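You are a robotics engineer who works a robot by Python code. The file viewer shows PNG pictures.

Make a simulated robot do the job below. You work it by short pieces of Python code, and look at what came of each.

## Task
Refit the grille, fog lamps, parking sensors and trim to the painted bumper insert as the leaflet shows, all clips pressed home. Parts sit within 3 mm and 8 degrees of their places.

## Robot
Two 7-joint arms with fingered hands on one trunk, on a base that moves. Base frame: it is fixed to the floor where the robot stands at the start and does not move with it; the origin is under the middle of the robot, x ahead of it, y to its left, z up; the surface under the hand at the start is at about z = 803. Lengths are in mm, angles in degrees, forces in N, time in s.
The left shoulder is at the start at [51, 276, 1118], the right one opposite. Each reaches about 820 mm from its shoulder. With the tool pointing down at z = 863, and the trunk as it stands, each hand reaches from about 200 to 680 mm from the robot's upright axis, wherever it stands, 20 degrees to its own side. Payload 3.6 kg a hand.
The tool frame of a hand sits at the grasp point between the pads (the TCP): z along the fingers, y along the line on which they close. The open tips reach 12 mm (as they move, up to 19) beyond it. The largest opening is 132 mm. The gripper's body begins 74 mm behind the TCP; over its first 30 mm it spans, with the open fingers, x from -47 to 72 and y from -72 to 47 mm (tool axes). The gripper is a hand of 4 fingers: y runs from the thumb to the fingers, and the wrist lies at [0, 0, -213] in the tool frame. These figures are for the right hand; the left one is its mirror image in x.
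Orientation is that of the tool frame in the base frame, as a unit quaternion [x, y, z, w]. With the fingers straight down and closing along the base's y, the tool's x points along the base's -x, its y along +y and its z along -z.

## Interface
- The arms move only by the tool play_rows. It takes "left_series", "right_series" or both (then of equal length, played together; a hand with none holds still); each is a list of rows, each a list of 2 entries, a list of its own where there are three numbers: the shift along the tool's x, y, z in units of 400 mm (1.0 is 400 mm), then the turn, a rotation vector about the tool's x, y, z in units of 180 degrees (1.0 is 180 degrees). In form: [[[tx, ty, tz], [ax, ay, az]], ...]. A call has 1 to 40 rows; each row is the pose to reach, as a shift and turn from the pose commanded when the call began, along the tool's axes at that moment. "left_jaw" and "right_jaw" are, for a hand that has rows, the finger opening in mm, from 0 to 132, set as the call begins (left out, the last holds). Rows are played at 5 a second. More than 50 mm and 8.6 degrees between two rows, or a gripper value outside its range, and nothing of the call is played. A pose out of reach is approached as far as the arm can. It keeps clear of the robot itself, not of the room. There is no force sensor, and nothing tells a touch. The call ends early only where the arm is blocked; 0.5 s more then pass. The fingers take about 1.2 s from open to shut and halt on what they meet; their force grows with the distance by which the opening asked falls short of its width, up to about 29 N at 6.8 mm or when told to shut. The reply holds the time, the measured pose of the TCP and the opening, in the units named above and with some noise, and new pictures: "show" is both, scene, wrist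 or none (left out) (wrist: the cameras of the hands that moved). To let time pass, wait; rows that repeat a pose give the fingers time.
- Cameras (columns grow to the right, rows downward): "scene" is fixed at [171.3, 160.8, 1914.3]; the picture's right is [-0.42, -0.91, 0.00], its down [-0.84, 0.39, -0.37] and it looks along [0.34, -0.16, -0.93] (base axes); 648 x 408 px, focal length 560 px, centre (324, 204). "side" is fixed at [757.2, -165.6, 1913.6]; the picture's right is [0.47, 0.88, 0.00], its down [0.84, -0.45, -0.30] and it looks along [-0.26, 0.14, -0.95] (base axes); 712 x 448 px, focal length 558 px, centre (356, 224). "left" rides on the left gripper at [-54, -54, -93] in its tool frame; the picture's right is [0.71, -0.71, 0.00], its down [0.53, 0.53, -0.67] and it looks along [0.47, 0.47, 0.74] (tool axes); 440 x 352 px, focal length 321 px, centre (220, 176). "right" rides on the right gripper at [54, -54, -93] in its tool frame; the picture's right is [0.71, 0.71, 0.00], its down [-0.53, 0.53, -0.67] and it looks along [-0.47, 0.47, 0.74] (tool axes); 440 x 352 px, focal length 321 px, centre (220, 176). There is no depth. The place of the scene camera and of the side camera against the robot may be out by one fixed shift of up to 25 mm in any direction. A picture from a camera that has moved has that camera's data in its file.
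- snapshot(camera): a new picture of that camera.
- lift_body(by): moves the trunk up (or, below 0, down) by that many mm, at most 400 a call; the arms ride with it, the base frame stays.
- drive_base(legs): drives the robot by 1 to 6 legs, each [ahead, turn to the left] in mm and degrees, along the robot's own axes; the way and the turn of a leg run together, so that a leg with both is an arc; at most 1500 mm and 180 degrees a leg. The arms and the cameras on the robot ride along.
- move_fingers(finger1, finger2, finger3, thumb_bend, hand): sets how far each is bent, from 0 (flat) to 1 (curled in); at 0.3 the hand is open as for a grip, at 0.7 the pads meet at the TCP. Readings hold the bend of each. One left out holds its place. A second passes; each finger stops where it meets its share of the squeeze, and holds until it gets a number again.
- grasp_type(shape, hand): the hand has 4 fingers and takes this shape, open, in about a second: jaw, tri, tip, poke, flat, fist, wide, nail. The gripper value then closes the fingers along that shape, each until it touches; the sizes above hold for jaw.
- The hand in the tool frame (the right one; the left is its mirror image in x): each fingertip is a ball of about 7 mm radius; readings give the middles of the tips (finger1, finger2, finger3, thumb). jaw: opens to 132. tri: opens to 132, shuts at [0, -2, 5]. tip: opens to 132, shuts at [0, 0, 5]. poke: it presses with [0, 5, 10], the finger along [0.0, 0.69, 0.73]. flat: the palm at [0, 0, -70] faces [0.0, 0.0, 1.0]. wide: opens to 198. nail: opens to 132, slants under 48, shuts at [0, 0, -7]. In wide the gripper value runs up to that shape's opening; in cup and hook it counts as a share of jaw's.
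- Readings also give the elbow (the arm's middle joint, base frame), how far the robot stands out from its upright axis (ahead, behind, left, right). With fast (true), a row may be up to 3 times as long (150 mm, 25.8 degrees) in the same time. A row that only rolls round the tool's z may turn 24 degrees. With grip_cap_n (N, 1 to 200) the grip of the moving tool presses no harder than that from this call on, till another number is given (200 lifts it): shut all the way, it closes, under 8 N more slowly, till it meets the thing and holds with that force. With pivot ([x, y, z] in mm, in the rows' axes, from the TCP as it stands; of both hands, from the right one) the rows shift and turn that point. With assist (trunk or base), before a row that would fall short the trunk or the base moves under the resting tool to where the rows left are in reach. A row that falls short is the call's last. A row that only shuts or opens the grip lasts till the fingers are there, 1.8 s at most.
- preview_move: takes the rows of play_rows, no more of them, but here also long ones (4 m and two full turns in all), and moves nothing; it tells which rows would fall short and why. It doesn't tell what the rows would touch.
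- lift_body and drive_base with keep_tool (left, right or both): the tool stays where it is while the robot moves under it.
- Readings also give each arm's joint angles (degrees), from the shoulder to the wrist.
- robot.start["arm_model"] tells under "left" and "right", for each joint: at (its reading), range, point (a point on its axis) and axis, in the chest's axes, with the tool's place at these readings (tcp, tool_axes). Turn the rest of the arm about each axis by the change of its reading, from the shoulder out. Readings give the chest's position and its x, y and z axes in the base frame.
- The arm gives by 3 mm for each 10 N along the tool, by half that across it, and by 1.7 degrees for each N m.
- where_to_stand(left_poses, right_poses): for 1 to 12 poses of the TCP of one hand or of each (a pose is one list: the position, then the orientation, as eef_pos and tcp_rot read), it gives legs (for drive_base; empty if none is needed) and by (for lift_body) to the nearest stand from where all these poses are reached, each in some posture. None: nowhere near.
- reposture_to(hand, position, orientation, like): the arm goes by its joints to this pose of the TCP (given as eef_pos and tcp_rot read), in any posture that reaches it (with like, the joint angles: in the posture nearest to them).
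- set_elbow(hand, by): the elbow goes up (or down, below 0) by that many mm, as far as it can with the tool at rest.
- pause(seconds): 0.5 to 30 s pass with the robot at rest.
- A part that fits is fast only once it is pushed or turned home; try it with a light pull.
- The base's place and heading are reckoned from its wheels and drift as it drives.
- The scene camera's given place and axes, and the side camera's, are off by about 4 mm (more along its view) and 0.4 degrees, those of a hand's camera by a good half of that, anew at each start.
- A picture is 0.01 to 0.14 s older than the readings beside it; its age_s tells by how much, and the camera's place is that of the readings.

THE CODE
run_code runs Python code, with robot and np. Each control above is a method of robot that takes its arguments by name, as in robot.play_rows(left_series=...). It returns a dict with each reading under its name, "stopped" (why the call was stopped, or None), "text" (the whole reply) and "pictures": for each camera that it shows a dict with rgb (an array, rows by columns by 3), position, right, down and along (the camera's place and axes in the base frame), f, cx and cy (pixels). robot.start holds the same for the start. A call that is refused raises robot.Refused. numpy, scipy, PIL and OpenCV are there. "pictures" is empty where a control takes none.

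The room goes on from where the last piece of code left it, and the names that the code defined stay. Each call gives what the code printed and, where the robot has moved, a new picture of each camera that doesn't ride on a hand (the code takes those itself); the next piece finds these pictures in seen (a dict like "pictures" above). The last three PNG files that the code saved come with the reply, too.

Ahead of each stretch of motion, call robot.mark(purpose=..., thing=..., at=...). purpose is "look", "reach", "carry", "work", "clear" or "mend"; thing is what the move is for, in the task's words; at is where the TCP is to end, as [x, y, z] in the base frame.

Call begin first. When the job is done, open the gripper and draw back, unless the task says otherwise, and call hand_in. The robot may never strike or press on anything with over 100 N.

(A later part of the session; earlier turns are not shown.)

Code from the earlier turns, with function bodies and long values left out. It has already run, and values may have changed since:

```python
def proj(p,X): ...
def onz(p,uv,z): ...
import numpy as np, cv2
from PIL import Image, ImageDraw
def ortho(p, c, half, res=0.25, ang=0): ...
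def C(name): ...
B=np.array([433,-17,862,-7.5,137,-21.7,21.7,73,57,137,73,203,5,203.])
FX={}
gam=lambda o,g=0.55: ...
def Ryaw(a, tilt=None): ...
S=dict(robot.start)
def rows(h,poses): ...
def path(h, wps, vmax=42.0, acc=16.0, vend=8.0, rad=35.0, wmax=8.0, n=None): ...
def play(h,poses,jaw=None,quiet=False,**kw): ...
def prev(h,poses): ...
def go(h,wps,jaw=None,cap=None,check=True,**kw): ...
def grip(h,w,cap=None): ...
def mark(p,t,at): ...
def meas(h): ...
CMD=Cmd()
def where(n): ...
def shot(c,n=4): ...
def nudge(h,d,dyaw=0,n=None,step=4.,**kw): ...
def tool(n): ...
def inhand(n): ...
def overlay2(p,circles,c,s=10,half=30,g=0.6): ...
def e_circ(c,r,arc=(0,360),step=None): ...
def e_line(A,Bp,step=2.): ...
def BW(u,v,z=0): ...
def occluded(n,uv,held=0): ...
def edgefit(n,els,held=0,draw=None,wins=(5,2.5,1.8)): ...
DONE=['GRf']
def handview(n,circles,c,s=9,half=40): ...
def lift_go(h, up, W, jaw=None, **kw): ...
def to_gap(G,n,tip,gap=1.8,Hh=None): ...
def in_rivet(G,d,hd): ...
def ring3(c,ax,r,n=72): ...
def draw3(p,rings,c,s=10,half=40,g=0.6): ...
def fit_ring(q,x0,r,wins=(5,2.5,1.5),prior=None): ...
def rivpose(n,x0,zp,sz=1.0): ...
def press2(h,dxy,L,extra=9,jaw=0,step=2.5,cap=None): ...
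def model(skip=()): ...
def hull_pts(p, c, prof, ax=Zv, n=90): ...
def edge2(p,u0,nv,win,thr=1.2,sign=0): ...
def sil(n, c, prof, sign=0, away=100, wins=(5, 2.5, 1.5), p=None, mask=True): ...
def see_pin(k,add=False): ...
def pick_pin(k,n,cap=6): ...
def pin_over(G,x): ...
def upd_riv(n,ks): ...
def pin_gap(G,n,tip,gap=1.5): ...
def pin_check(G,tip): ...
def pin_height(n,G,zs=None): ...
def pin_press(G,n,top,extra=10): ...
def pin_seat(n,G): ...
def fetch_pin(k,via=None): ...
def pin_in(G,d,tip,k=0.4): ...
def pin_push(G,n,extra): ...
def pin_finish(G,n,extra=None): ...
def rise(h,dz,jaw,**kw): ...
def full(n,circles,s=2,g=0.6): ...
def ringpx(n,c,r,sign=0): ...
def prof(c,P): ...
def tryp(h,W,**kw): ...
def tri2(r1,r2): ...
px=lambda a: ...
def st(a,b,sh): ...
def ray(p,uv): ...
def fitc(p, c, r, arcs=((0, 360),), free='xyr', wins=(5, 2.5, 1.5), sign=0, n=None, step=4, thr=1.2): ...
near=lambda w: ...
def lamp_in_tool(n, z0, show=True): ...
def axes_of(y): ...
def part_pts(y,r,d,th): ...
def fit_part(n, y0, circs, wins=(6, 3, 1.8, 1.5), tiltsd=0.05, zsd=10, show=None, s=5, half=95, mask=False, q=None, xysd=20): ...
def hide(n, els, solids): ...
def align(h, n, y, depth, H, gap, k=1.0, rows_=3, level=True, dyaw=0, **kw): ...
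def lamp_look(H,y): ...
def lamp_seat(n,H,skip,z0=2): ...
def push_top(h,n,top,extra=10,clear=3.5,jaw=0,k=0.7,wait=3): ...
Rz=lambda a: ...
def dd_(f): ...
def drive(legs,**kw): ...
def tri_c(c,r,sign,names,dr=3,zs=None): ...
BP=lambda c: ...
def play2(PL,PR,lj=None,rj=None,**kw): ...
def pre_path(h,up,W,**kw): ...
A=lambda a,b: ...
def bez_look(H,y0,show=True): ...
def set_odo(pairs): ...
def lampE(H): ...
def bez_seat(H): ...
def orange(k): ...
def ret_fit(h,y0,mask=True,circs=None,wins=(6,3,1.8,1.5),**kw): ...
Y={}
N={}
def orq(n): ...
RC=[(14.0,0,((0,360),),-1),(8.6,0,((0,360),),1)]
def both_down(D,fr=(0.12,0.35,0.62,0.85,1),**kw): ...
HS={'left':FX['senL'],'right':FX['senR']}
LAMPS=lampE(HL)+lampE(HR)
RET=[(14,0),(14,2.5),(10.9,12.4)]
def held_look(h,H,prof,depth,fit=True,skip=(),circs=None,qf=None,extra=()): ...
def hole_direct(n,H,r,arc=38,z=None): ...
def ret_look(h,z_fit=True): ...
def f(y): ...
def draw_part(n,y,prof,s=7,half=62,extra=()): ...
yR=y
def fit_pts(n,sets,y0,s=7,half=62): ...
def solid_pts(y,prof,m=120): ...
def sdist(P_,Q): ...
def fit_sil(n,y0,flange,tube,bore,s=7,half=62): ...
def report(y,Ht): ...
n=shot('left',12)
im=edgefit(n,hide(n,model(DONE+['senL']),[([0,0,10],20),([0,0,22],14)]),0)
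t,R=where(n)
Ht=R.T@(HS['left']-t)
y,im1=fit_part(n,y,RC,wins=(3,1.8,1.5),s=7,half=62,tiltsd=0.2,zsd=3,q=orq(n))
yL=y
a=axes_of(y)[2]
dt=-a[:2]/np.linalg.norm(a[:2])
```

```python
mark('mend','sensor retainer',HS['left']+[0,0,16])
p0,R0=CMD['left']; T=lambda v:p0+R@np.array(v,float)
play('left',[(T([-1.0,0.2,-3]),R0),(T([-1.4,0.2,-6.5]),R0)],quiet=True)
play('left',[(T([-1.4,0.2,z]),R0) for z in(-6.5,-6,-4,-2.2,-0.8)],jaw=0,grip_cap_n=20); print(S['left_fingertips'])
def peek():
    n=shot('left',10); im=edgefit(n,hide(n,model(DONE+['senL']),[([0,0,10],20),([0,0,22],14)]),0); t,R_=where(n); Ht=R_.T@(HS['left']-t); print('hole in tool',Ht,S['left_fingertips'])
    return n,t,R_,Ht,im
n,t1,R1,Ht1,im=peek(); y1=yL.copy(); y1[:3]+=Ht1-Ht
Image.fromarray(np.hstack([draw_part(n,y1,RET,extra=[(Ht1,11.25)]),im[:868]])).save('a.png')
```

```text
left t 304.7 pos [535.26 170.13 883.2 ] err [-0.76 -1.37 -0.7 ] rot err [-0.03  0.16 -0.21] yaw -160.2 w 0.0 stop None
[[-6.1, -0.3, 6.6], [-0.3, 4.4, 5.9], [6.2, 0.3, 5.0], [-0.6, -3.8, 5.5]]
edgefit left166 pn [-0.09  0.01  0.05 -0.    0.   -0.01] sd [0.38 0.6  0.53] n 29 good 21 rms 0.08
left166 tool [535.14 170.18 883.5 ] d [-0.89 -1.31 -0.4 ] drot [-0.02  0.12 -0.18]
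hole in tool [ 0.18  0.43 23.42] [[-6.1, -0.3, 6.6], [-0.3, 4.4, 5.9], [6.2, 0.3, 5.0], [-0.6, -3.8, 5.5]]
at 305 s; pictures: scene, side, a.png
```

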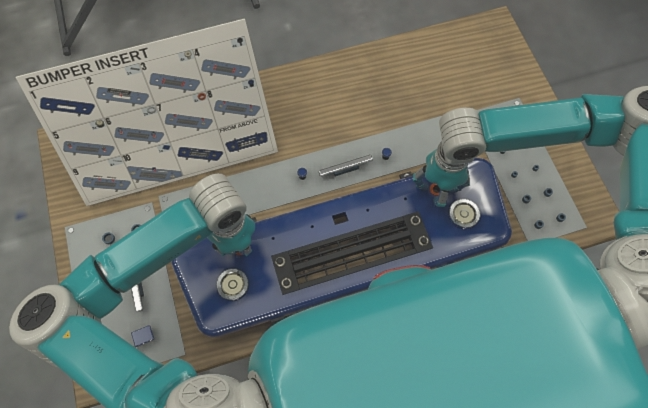

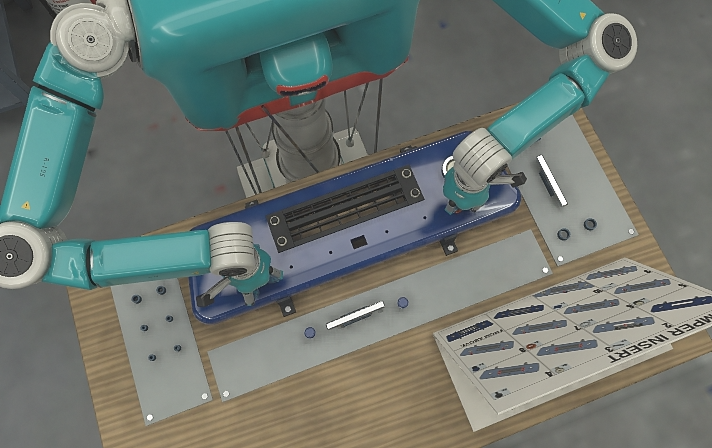

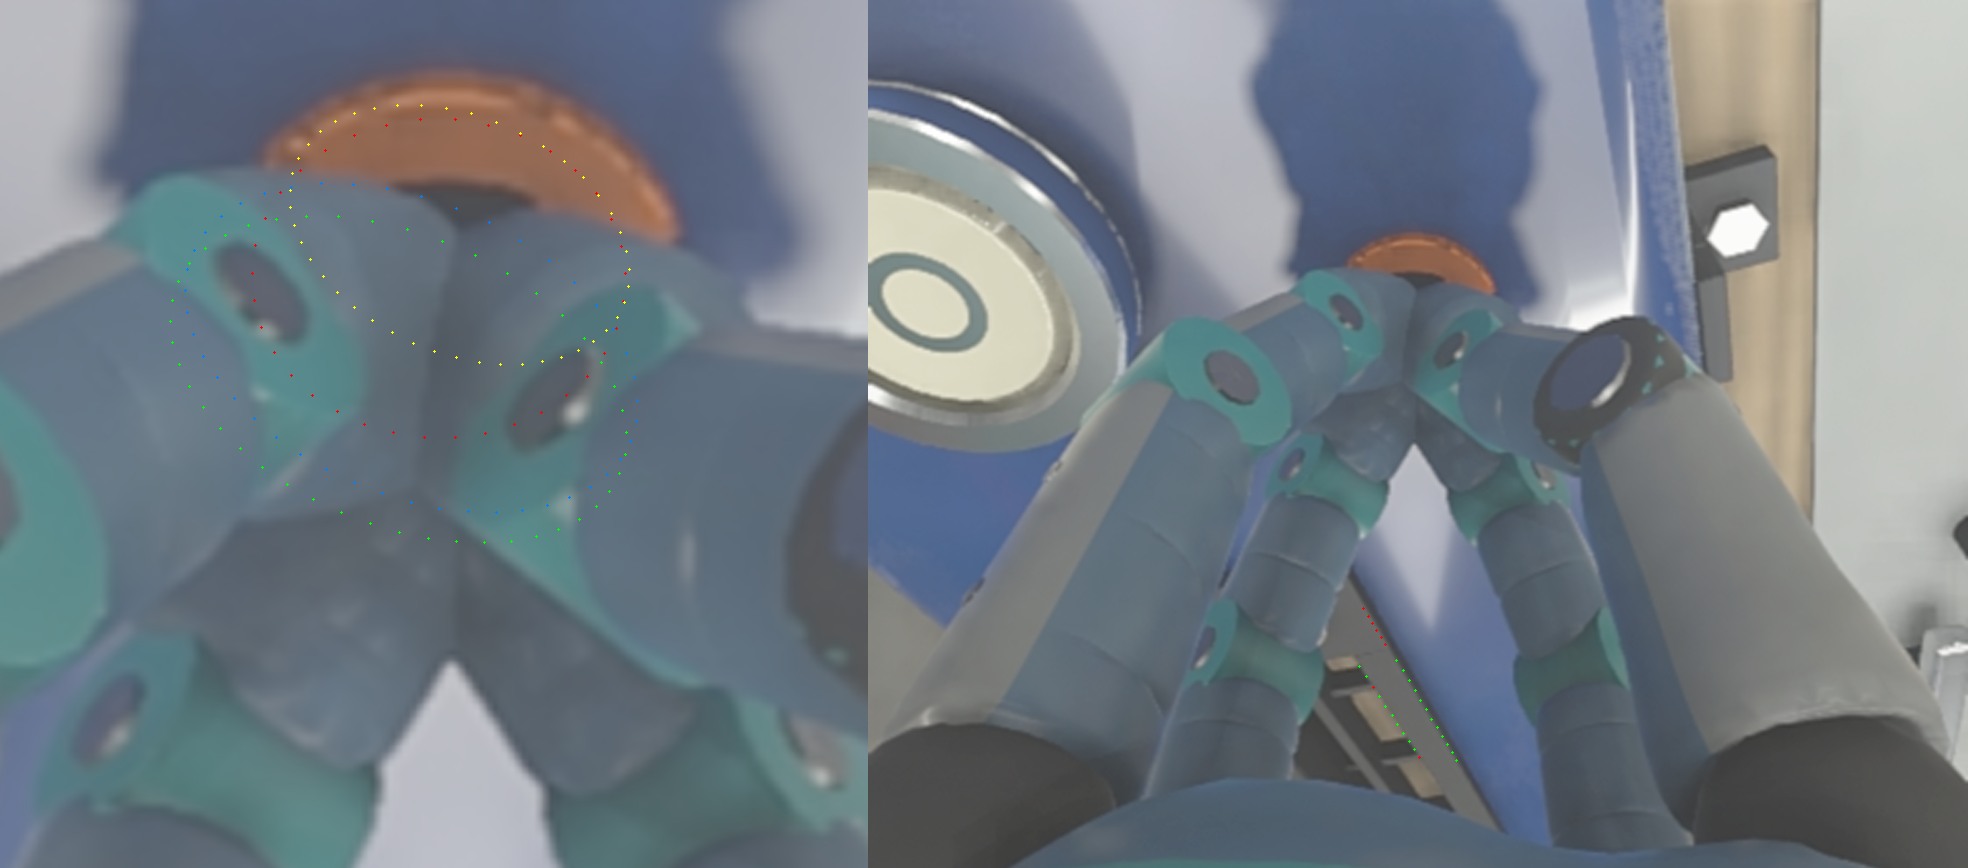

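```python
mark('work','sensor retainer',HS['right']+[0,0,14.5])
tR,RR=tool(N['right']); dR=RR@yR[:3]
p0,R0=CMD['right']; play('right',[(p0+np.r_[dR[:2]*0.5*f,6.0*f],R0) for f in(0.5,1)],quiet=True)
zR=tR[2]+6.0; zL=t1[2]; zc=HS['left'][2]+2.5+11.5
pl,pr=CMD['left'],CMD['right']
fr=[0,0.04,0.2,0.4,0.55,0.7,0.85,1]
PR=[(pr[0]-[0,0,z],pr[1]) for z in [0,0.5,2.5,zR-zc,zR-zc+2.5,zR-zc+5,zR-zc+7.5,zR-zc+9.5]]
PL=[(pl[0]-[0,0,z],pl[1]) for z in [0,2.5,6,zL-zc,zL-zc+2.5,zL-zc+5,zL-zc+7.5,zL-zc+9.5]]
play2(PL,PR,lj=0,rj=0,grip_cap_n=29)
ims=[]
for h in HS:
    n=shot(h,8); im=edgefit(n,hide(n,model(DONE+['senL','senR']),[([0,0,10],15)])+LAMPS,0); t,R=where(n); print(h,'TCP over hole',t-HS[h],S[h+'_fingertips']); ims.append(im)
Image.fromarray(np.hstack(ims)).save('a.png')
```

```text
left 308.5 [535.  169.4 872.7] err [-1.1 -2.1  7.7] 0.0 None
right 308.5 [ 482.5 -236.5  873.4] err [-0.5 -1.7  7. ] 0.0 None
edgefit left167 pn [-0.08  0.79 -0.08  0.    0.01 -0.05] sd [0.38 0.21 0.39] n 73 good 52 rms 0.25
left167 tool [534.9  168.9  873.17] d [-1.12 -2.6   8.19] drot [-0.05 -0.45 -0.33]
left TCP over hole [ 0.16 -0.96 13.09] [[-5.1, 0.1, 5.6], [-0.2, 5.6, 4.8], [6.0, -0.2, 3.4], [-0.6, -3.8, 5.5]]
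edgefit right168 pn [-0.72 -1.11  0.29 -0.07  0.03 -0.03] sd [0.31 0.24 0.34] n 109 good 71 rms 0.27
right168 tool [ 481.94 -237.24  873.34] d [-0.98 -2.45  6.97] drot [-0.12 -0.2  -0.19]
right TCP over hole [ 0.92 -0.64 13.25] [[5.5, -0.4, 6.7], [-0.6, 4.9, 6.2], [-3.4, -0.1, 5.7], [0.3, -4.4, 4.3]]
at 309 s; pictures: scene, side
```

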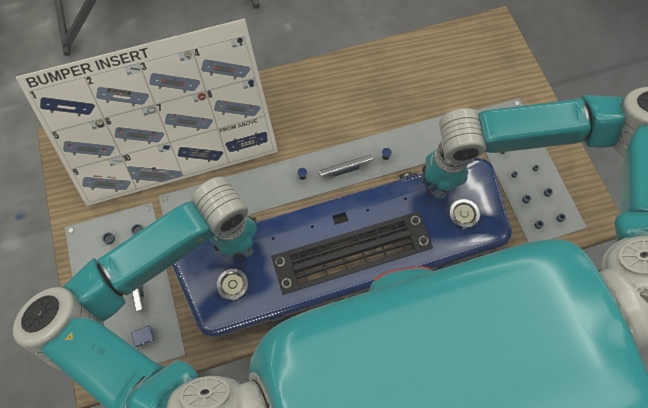

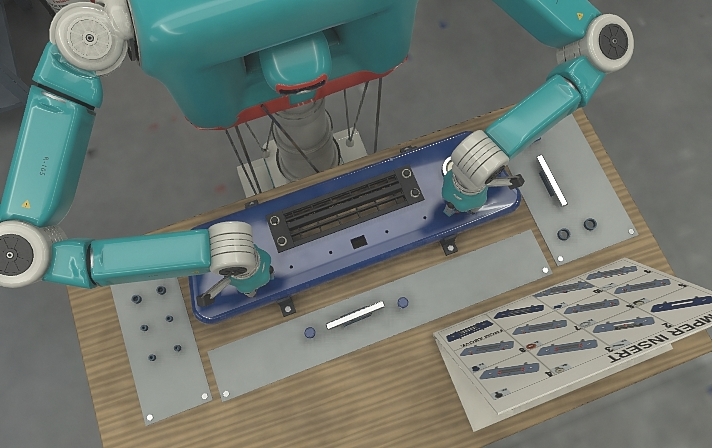

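```python
X=FX['sen1']; SP=[(9.3,0),(10.5,1.2),(10.5,4.5),(7.5,24.5)]
Image.fromarray(np.hstack([overlay2(C(k),[(X-[0,0,d_],r_) for r_,d_ in SP],X-[0,0,11],10,42,0.6) for k in('right112','right113')])).save('a.png')
DONE+=['senL','senR']
```

```text
at 309 s; pictures: a.png
```

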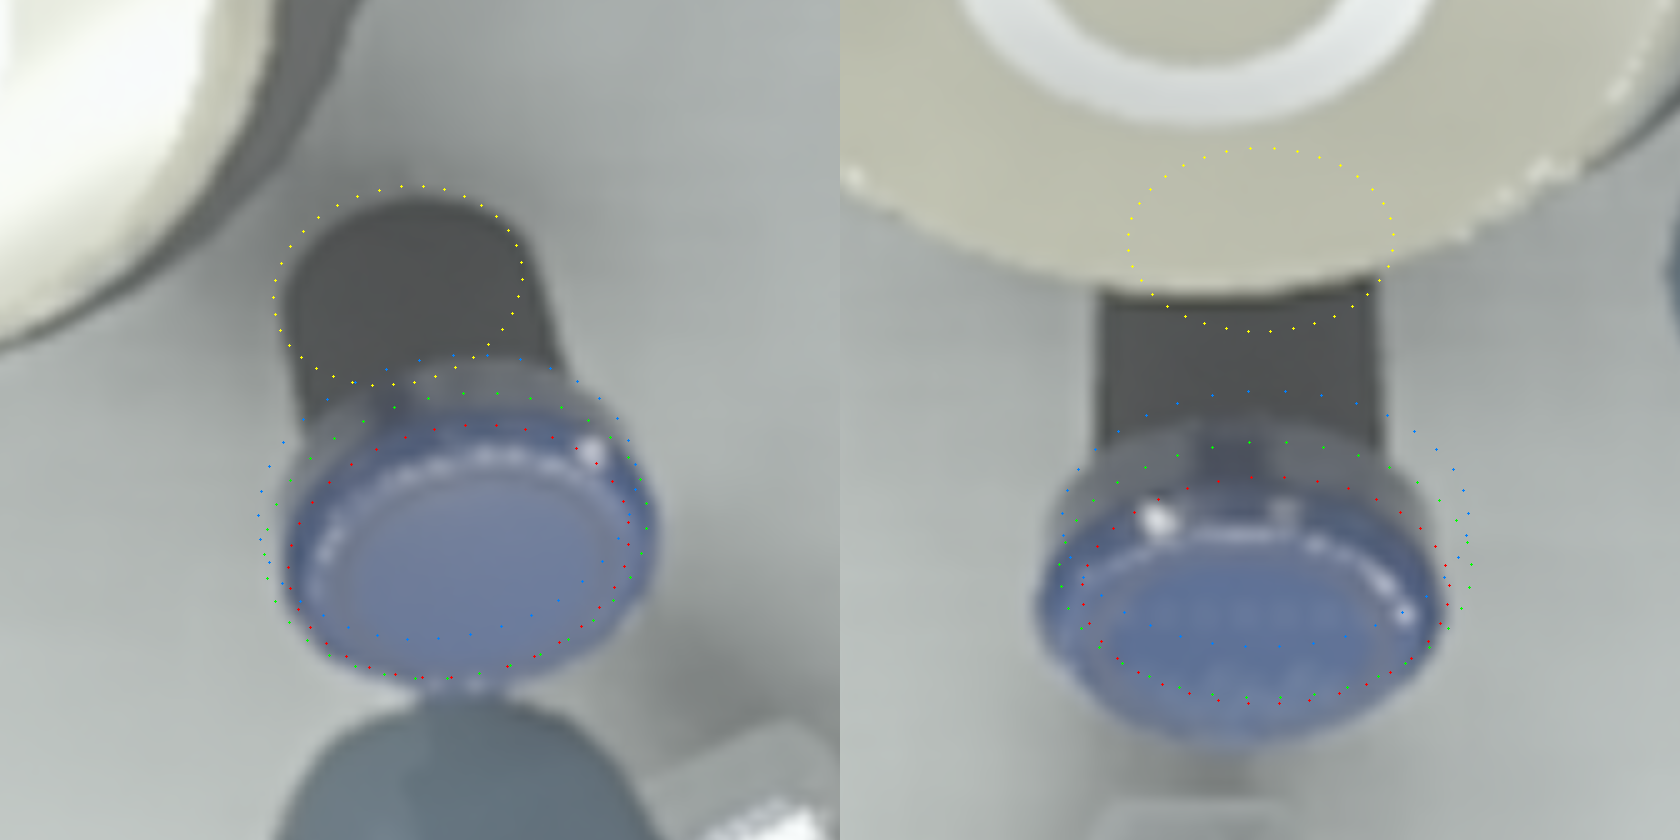

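```python
XS={'left':FX['sen2'].copy(),'right':FX['sen1'].copy()}; YS={'left':200,'right':135}
mark('reach','parking sensor',XS['right']+[0,0,2])
P={}
for h in XS:
    p0=CMD[h][0]; X=XS[h]+[0.7,0.3,0]*np.array(h=='right')
    P[h]=pre_path(h,[-2,6,18],[([p0[0],p0[1],902],None),([X[0],X[1],900],YS[h]),([X[0],X[1],856],YS[h])],rad=35,vmax=30 if h=='left' else 22)
print(len(P['left']),len(P['right']))
m=max(len(P['left']),len(P['right'])); t_=robot.preview_move(left_series=rows('left',P['left']+[P['left'][-1]]*(m-len(P['left']))),right_series=rows('right',P['right']+[P['right'][-1]]*(m-len(P['right']))))['text']; print(t_)
```

```text
15 14
every row is in reach
left fingertips at the last pose, as now bent (base frame): [[643.0, -9.0, 850.0], [640.0, -15.0, 851.0], [647.0, -19.0, 852.0], [649.0, -12.0, 850.0]]
right fingertips at the last pose, as now bent (base frame): [[608.0, -202.0, 848.0], [608.0, -195.0, 848.0], [614.0, -195.0, 848.0], [615.0, -202.0, 849.0]]
at 309 s; pictures: scene, side
```

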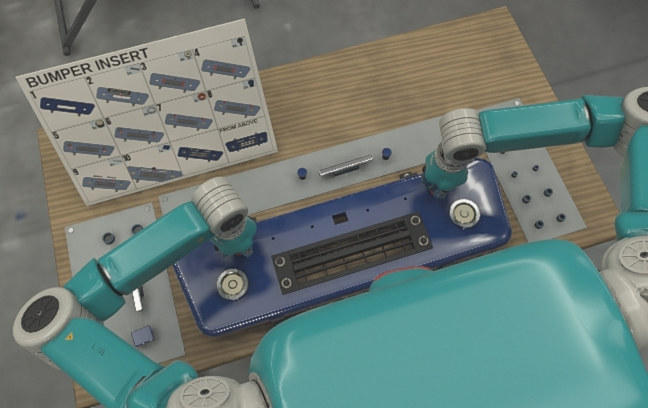

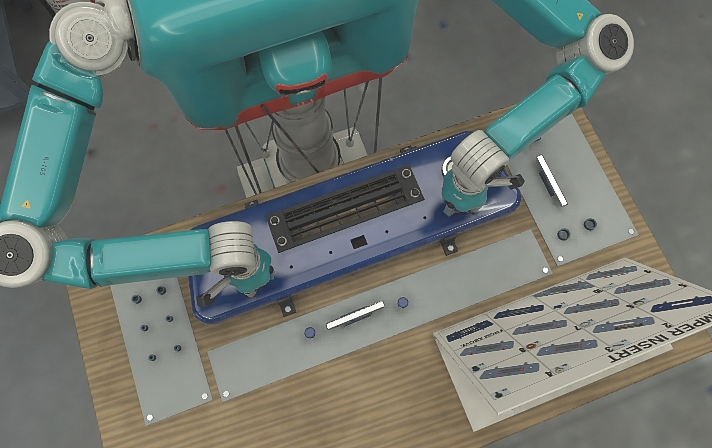

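```python
pl,pr=CMD['left'],CMD['right']
play2([(pl[0]+[0,0,z],pl[1]) for z in(-2,5,14)],[(pr[0]+[0,0,z],pr[1]) for z in(-2,5,14)])
for h in XS:
    p0=CMD[h][0]; X=XS[h]+[0.7,0.3,0]*np.array(h=='right')
    P[h]=pre_path(h,[],[([p0[0],p0[1],900],None),([X[0],X[1],900],YS[h]),([X[0],X[1],856],YS[h])],rad=35,vmax=30 if h=='left' else 22)
play2(P['left'],P['right'],lj=34,rj=34)
SEN=[(8.6,0),(10.3,1.7),(10.3,5),(7.5,24)]
ims=[]
for h in XS:
    n=shot(h,10); N[h]=n; t,R=where(n); c=np.r_[XS[h][:2],828]; print(S[h+'_fingertips'])
    ims.append(overlay2(C(n),[(c-[0,0,d_],r_) for r_,d_ in SEN],c-[0,0,10],10,42,0.6))
Image.fromarray(np.hstack(ims)).save('a.png')
```

```text
left 309.6 [534.2 170.4 878. ] err [-1.9 -1.1 -1. ] 0.0 None
right 309.6 [ 482.1 -236.2  878.3] err [-0.8 -1.4 -2.1] 0.0 None
left 312.5 [645.3 -12.3 855.2] err [-1.1 -0.6 -0.8] 33.2 None
right 312.5 [ 611.4 -198.5  854.5] err [-1.6 -3.3 -1.5] 33.2 None
left169 tool [645.51 -13.06 855.6 ] d [-0.9  -1.39 -0.4 ] drot [ 0.04  0.08 -0.12]
[[-23.0, -0.4, 6.2], [0.9, 24.0, 4.8], [23.8, 0.3, 6.1], [-0.4, -23.6, 4.4]]
right170 tool [ 611.93 -197.98  854.38] d [-1.09 -2.71 -1.62] drot [-0.25 -0.08 -0.14]
[[23.4, -0.6, 4.9], [-0.6, 23.4, 5.0], [-24.4, -0.2, 5.0], [0.7, -24.1, 5.2]]
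at 312 s; pictures: scene, side, a.png
```

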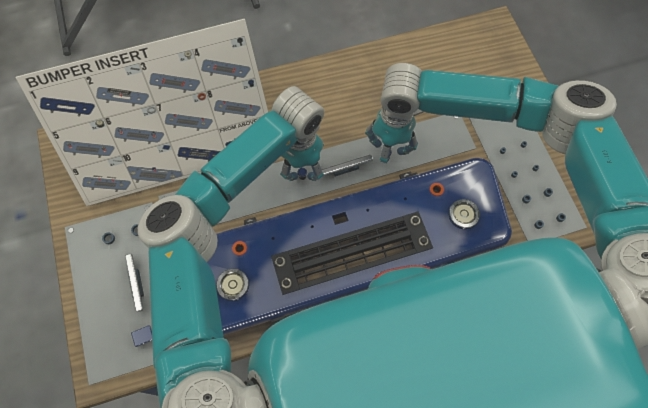

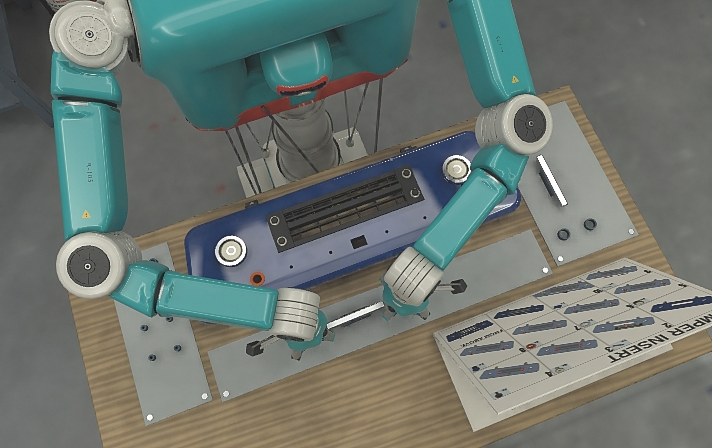

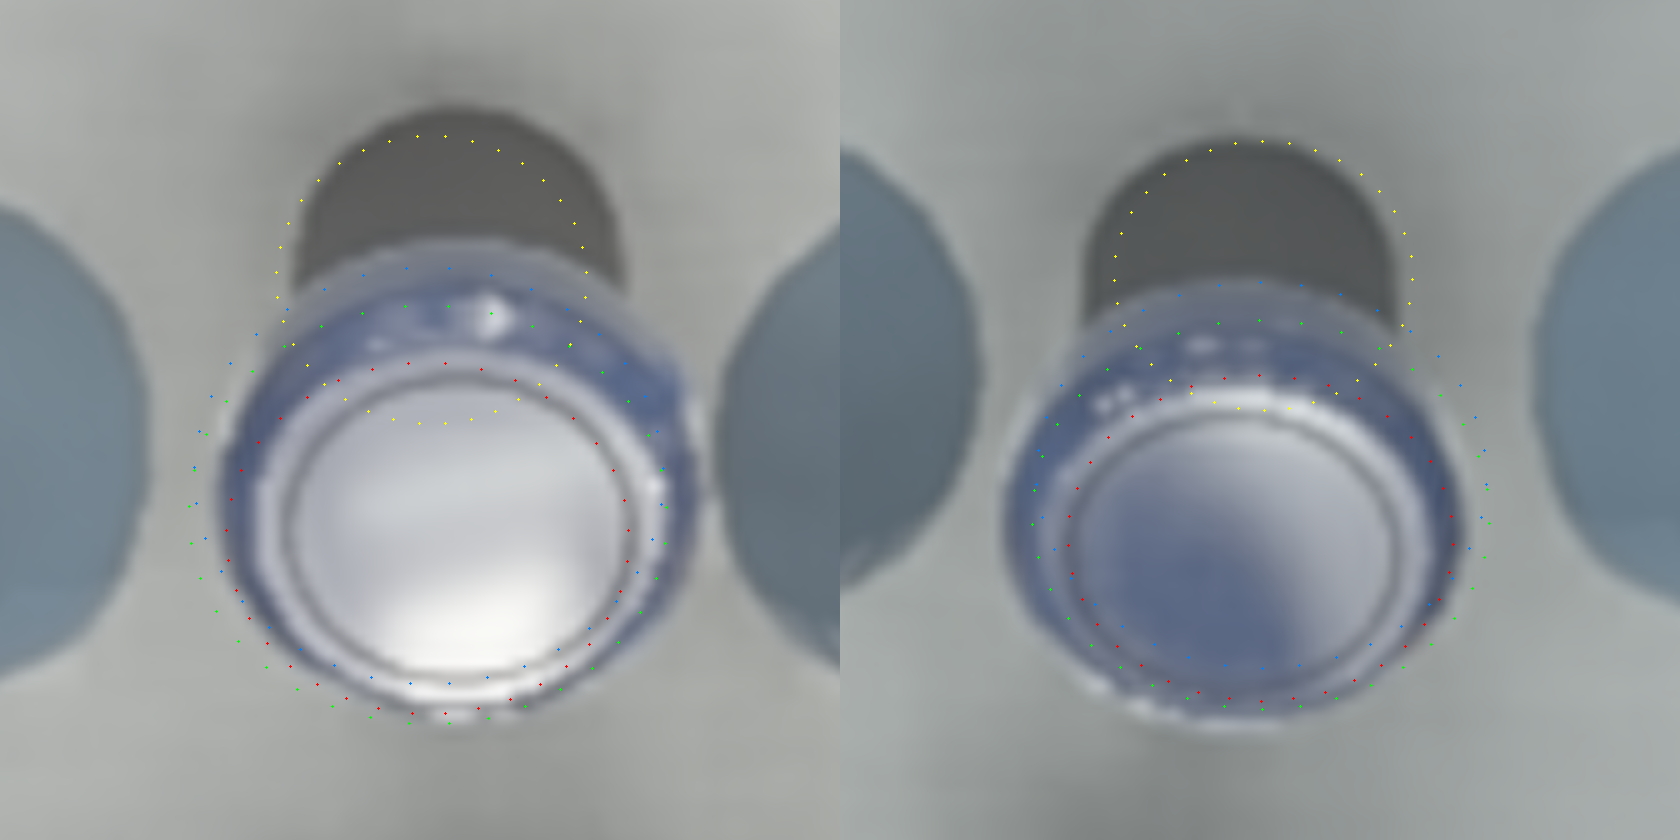

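```python
for h,off in(('left',(-0.9,1.2)),('right',(1.4,0.3))):
    n=N[h]; p=C(n); c=np.r_[XS[h][:2]+off,828]; v=p['position']-c; a0=np.degrees(np.arctan2(v[1],v[0])); A=lambda a,b:((a0+a,a0+b),); e=v[:2]/np.linalg.norm(v[:2]); tanv=np.linalg.norm(v[:2])/v[2]
    res={}
    for nm,z,r_,arc,sg in(('base',803.7,7.8,A(-85,85),1),('wall low',823,10.5,A(-60,60),0),('wall top',826.3,10.5,A(80,280),1),('flat',828,8.8,A(-110,110),-1)):
        vv,m,er=fitc(p,[c[0],c[1],z],r_,arc,'xyr' if nm!='wall low' else 'xy',(4,2,1.5),sg); res[nm]=vv; print(h,nm,(vv[:2]-XS[h][:2]).round(2),round(vv[3],2),m,er,'implied z',round(z+float((vv[:2]-res['base'][:2])@e)/-tanv,1))
```

```text
left base [1.6  0.29] 7.86 43 0.03 implied z 803.7
left wall low [1.68 0.49] 10.5 30 0.12 implied z 822.6
left wall top [0.59 3.34] 11.96 33 0.33 implied z 822.5
left flat [-0.83 -0.1 ] 9.02 38 0.41 implied z 830.4
right base [1.23 0.34] 7.9 43 0.01 implied z 803.7
right wall low [ 1.17 -0.02] 10.5 24 0.07 implied z 822.5
right wall top [1.21 0.37] 10.47 50 0.17 implied z 826.4
right flat [1.2 0.7] 8.73 55 0.09 implied z 828.6
at 312 s; pictures: none, as the robot has not moved
```

```python
SEN=[(8.7,0),(10.5,2.1),(10.5,6),(7.9,24.8)]
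SC=[(10.5,2.1,((85,275),),0),(10.5,6,((-55,55),),0),(7.9,24.8,((-75,75),),0),(8.72,0,((-100,100),),0)]
D={}; TOP={'left':np.r_[XS['left'][:2]+[1.62,0.33],828.5],'right':np.r_[XS['right'][:2]+[1.21,0.35],828.5]}
for h in TOP:
    t,R=tool(N[h]); D[h]=TOP[h]+[0,0,1.6]-t; print(D[h])
both_down(D,fr=(0.1,0.3,0.55,0.8,0.93,1))
ims=[]
for h in TOP:
    n=shot(h,10); N[h]=n; t,R=where(n)
    y,im=fit_part(n,np.r_[0,0,t[2]-828.5],SC,wins=(5,3,1.8,1.5),s=7,half=62,tiltsd=0.005,zsd=1,mask=True); print(t+R@y[:3]-TOP[h]); Y[h]=y; ims.append(im)
Image.fromarray(np.hstack(ims)).save('a.png')
```

```text
[  2.52   1.72 -25.5 ]
[  1.6    2.76 -24.28]
left 314.2 [647.5 -11.1 829.7] err [-1.5 -1.1 -0.8] 33.2 None
right 314.2 [ 613.7 -192.9  830.2] err [-1.  -0.4 -1.5] 33.2 None
left171 tool [646.91 -11.33 830.03] d [-2.   -1.39 -0.48] drot [ 0.07  0.08 -0.09]
part [ 0.63 -0.4   1.4 ] tilt [-0.1 -0. ] sd [0.18 0.18 0.37] [0.2 0.2] res [(30, -0.03), (17, 0.01), (17, 0.01), (34, 0.16)]
[-0.52 -0.45  0.13]
right172 tool [ 613.2  -193.68  830.47] d [-1.43 -1.17 -1.25] drot [-0.2  -0.09 -0.02]
part [ 0.39 -1.13  2.02] tilt [0. 0.] sd [0.21 0.21 0.43] [0.2 0.2] res [(27, -0.28), (18, 0.19), (17, -0.0), (33, -0.08)]
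[ 0.19  0.46 -0.05]
at 314 s; pictures: scene, side, a.png
```

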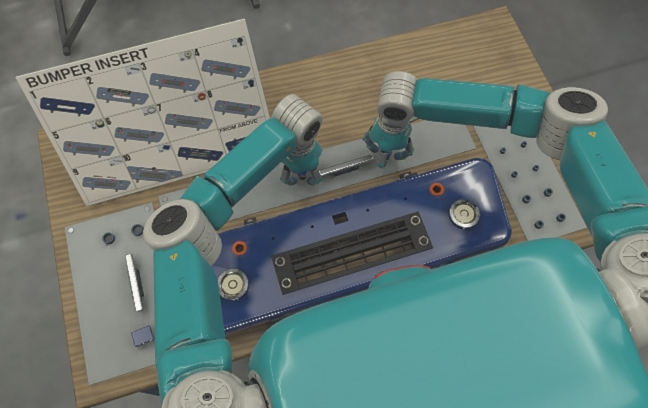

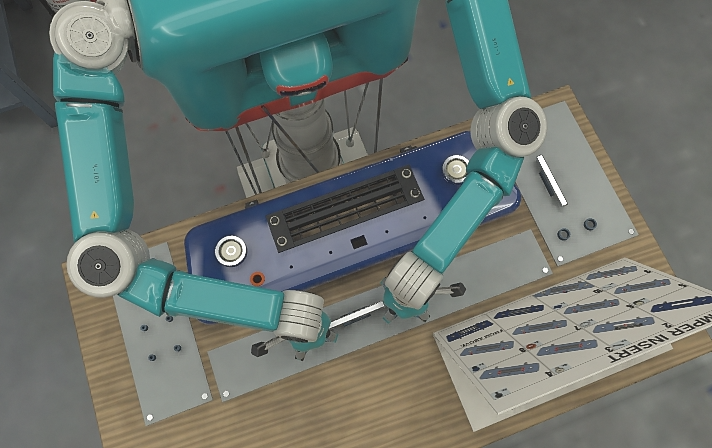

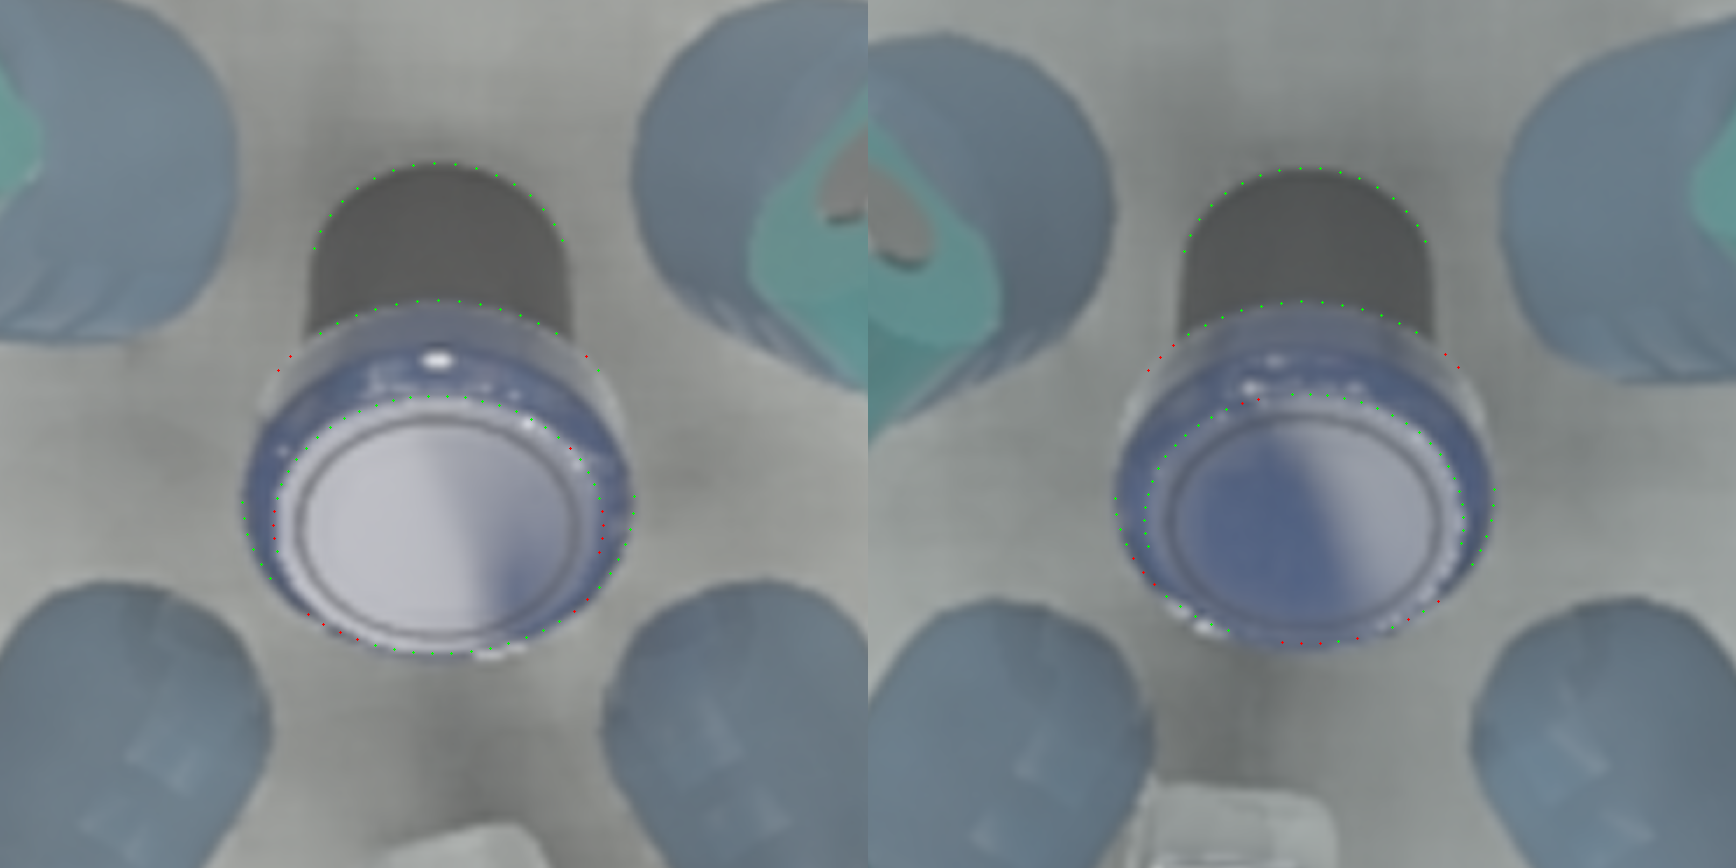

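```python
t,R=tool(N['right']); nudge('right',R@np.array([0.2,-0.55,0.5]),n=1,quiet=True)
play2([CMD['left']],[CMD['right']],lj=0,rj=0,grip_cap_n=6)
ims=[]
for h in TOP:
    n=shot(h,10); N[h]=n; t,R=where(n); print(S[h+'_fingertips'])
    y,im=fit_part(n,np.r_[0,0,1.5],SC,wins=(5,3,1.8,1.5),s=7,half=62,tiltsd=0.04,zsd=1,mask=True); Y[h]=y; ims.append(draw_part(n,y,SEN))
Image.fromarray(np.hstack(ims)).save('a.png')
```

```text
left 316.2 [648.2 -10.1 829.8] err [-0.8 -0.1 -0.7] 15.4 None
right 316.2 [ 613.9 -193.1  831.1] err [-1.  -0.1 -0.1] 14.7 None
left173 tool [648.03 -10.6  829.94] d [-0.89 -0.65 -0.57] drot [ 0.06  0.07 -0.08]
[[-13.9, 0.0, 5.9], [0.0, 15.3, 4.9], [14.6, 0.1, 6.3], [-0.1, -13.8, 4.7]]
part [0.74 0.69 1.79] tilt [-0.5  0.1] sd [0.26 0.32 0.51] [0.6 0.6] res [(5, 0.08), (3, 0.21), (9, -0.0), (8, -0.07)]
right174 tool [ 614.04 -193.4   830.49] d [-0.84 -0.35 -0.73] drot [-0.16 -0.08 -0.09]
[[15.2, 0.3, 4.5], [0.4, 16.0, 5.4], [-14.3, 0.4, 5.7], [-0.1, -14.4, 6.1]]
part [0.1  1.13 1.44] tilt [-0.1 -0.8] sd [0.5  0.47 0.98] [0.6 0.5] res [(3, -1.23), (4, 0.13), (9, 0.01), (15, -0.02)]
at 316 s; pictures: scene, side, a.png
```

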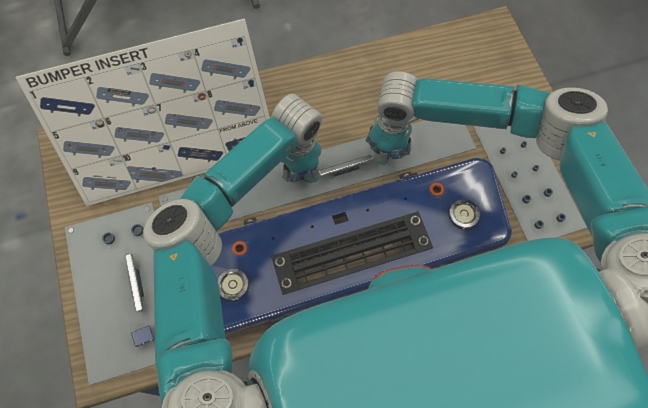

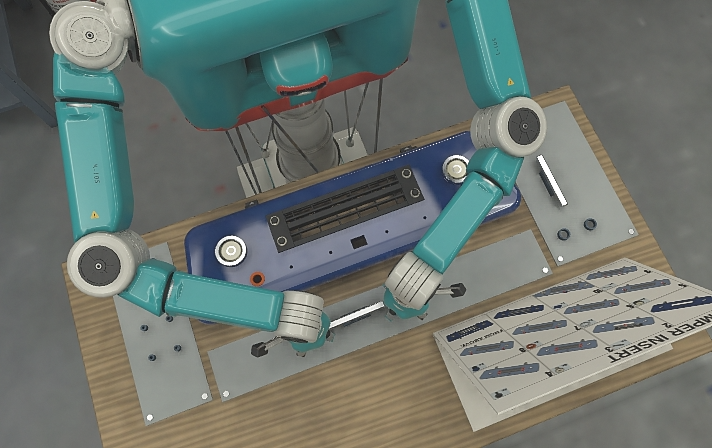

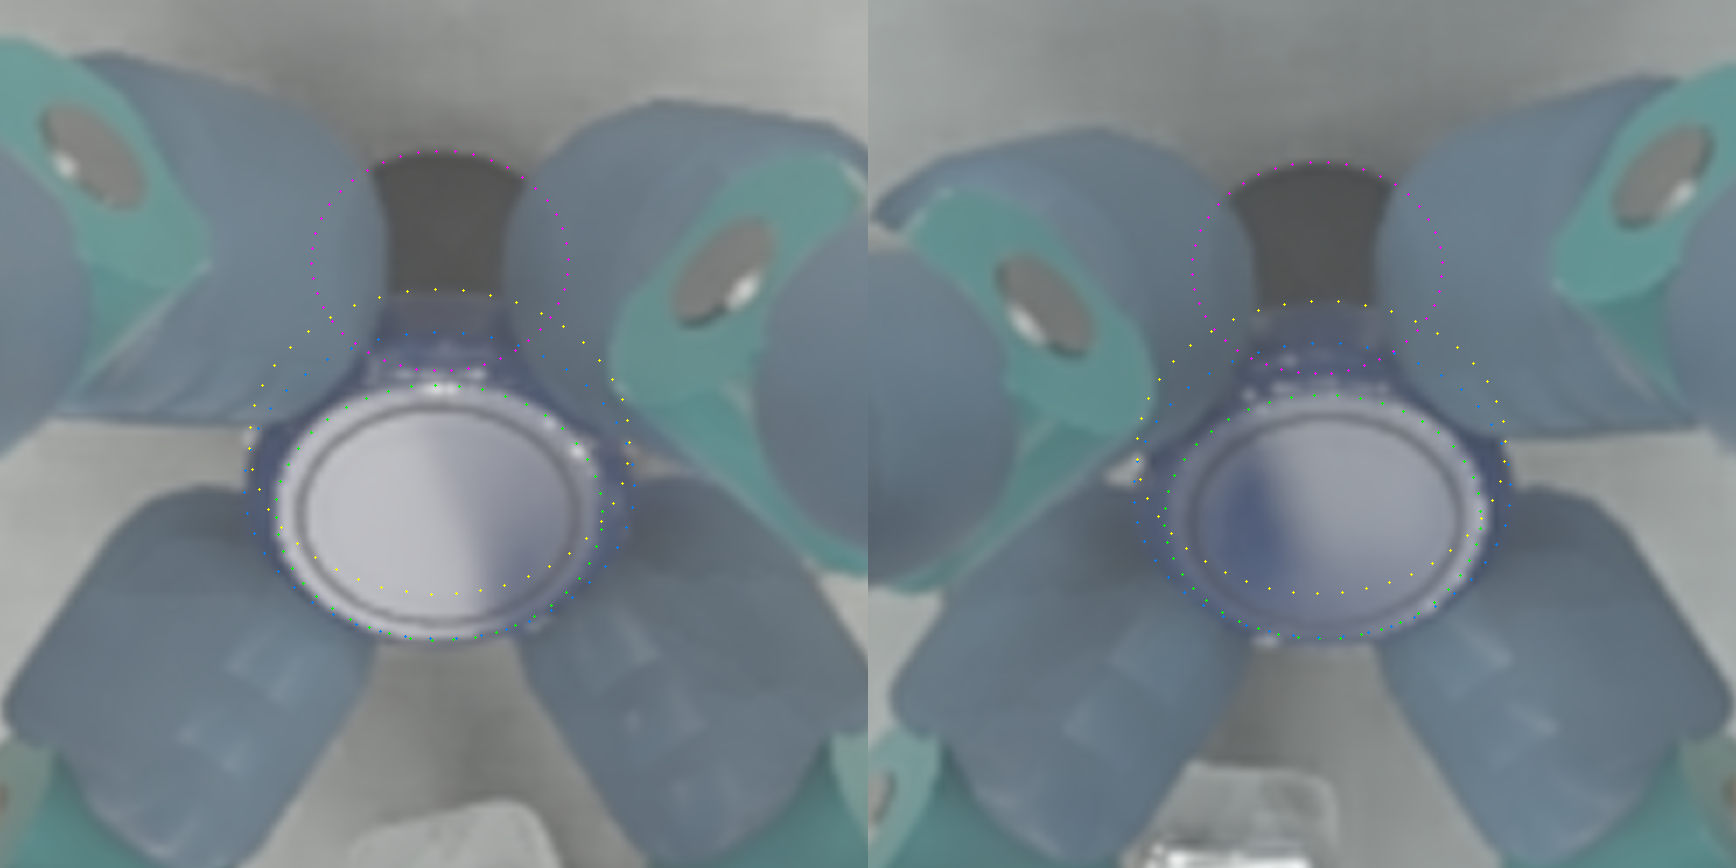

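```python
import inspect
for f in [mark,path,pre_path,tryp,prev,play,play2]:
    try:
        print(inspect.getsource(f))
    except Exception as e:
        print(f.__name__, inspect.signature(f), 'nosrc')
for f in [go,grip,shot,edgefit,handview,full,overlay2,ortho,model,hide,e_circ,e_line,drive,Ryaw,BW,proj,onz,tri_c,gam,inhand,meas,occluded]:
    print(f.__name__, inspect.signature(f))
for h in('left','right'): print(h,CMD[h],meas(h))
print(FX, B if 'B' in globals() else None, SEN)
```

```text
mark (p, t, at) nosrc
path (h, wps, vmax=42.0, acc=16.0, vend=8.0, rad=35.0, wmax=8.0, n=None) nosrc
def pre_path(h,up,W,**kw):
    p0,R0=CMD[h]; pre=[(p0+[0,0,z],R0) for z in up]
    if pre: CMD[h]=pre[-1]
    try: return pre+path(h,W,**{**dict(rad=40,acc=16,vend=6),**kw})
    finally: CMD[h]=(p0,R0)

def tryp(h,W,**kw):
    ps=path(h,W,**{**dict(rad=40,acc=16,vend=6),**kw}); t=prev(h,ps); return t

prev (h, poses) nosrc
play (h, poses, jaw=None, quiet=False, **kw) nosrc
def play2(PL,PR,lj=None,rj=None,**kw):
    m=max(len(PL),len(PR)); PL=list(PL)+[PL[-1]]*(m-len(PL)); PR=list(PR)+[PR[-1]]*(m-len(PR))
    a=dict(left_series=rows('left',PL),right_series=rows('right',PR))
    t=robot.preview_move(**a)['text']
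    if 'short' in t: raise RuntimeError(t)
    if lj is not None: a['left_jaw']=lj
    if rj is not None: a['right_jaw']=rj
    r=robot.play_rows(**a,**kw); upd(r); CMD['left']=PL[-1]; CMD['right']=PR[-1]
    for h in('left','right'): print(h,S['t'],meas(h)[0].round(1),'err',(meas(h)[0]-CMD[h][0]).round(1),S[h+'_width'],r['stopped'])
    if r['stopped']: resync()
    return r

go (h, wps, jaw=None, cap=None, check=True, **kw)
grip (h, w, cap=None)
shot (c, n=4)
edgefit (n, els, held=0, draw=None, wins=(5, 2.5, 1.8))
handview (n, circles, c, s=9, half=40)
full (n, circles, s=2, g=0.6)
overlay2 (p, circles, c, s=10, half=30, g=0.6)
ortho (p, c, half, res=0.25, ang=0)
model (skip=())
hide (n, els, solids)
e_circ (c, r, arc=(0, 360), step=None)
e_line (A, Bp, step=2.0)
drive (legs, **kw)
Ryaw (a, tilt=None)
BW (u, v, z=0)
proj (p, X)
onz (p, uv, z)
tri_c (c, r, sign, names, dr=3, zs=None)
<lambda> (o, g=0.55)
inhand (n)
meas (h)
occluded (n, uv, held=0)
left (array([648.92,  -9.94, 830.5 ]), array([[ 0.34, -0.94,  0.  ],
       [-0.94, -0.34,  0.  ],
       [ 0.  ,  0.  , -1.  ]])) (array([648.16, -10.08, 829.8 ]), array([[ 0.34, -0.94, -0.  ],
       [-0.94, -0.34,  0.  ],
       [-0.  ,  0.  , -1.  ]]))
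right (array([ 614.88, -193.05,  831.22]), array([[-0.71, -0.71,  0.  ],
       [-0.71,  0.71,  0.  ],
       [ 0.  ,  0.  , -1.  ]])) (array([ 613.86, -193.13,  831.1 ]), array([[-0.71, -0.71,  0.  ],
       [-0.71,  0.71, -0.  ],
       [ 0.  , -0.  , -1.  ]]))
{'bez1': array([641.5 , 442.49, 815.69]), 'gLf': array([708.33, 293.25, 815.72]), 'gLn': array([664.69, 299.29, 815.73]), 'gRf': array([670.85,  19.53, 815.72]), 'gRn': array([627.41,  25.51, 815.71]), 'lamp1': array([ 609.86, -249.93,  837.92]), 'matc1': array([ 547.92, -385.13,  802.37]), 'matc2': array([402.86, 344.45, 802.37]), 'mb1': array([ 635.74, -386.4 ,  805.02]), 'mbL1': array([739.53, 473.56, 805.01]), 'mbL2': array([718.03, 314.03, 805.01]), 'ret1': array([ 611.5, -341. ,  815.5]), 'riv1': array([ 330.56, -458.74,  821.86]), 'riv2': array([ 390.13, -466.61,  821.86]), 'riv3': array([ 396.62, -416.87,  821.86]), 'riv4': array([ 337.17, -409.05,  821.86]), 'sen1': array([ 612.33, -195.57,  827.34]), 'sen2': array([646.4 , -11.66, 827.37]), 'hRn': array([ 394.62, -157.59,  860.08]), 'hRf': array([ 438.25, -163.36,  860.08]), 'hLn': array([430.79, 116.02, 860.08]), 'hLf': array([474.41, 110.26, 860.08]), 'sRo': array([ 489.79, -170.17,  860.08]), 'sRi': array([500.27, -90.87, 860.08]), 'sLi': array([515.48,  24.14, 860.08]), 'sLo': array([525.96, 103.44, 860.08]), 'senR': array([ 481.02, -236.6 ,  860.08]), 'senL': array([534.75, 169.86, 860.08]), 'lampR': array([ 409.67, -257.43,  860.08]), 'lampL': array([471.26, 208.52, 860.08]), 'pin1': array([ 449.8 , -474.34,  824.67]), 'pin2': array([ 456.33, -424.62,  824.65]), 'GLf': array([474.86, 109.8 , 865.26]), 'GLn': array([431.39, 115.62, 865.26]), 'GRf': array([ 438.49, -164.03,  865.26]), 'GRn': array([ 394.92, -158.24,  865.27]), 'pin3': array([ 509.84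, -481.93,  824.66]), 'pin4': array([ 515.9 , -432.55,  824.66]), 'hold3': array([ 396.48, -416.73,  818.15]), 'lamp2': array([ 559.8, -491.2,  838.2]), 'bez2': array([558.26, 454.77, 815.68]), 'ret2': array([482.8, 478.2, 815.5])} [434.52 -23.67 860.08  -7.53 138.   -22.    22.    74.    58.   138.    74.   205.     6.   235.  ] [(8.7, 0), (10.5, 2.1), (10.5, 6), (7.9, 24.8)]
at 316 s; pictures: none, as the robot has not moved
```

```python
from PIL import Image
a=shot('side',10); b=shot('scene',10); print(a,b)
Image.fromarray(full(a,[],2)).save('a.png'); Image.fromarray(full(b,[],2)).save('b.png')
print(type(CMD), CMD['left'][0], S.keys())
```

```text
side175 scene176
<class 'Cmd'> [648.92  -9.94 830.5 ] dict_keys(['stopped', 'text', 't', 'left_eef_pos', 'left_tcp_rot', 'left_width', 'left_shape', 'left_bend', 'left_fingertips', 'left_joint angles', 'left_elbow', 'right_eef_pos', 'right_tcp_rot', 'right_width', 'right_shape', 'right_bend', 'right_fingertips', 'right_joint angles', 'right_elbow', 'trunk travel left (down, up)', 'robot x, y, heading', 'stands out', 'chest position', 'chest axes', 'pictures', 'arm_model', "left joints allow a turn about the tool's z of", 'stopped in row 3 (left hand)', "right joints allow a turn about the tool's z of"])
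at 316 s; pictures: a.png, b.png
```

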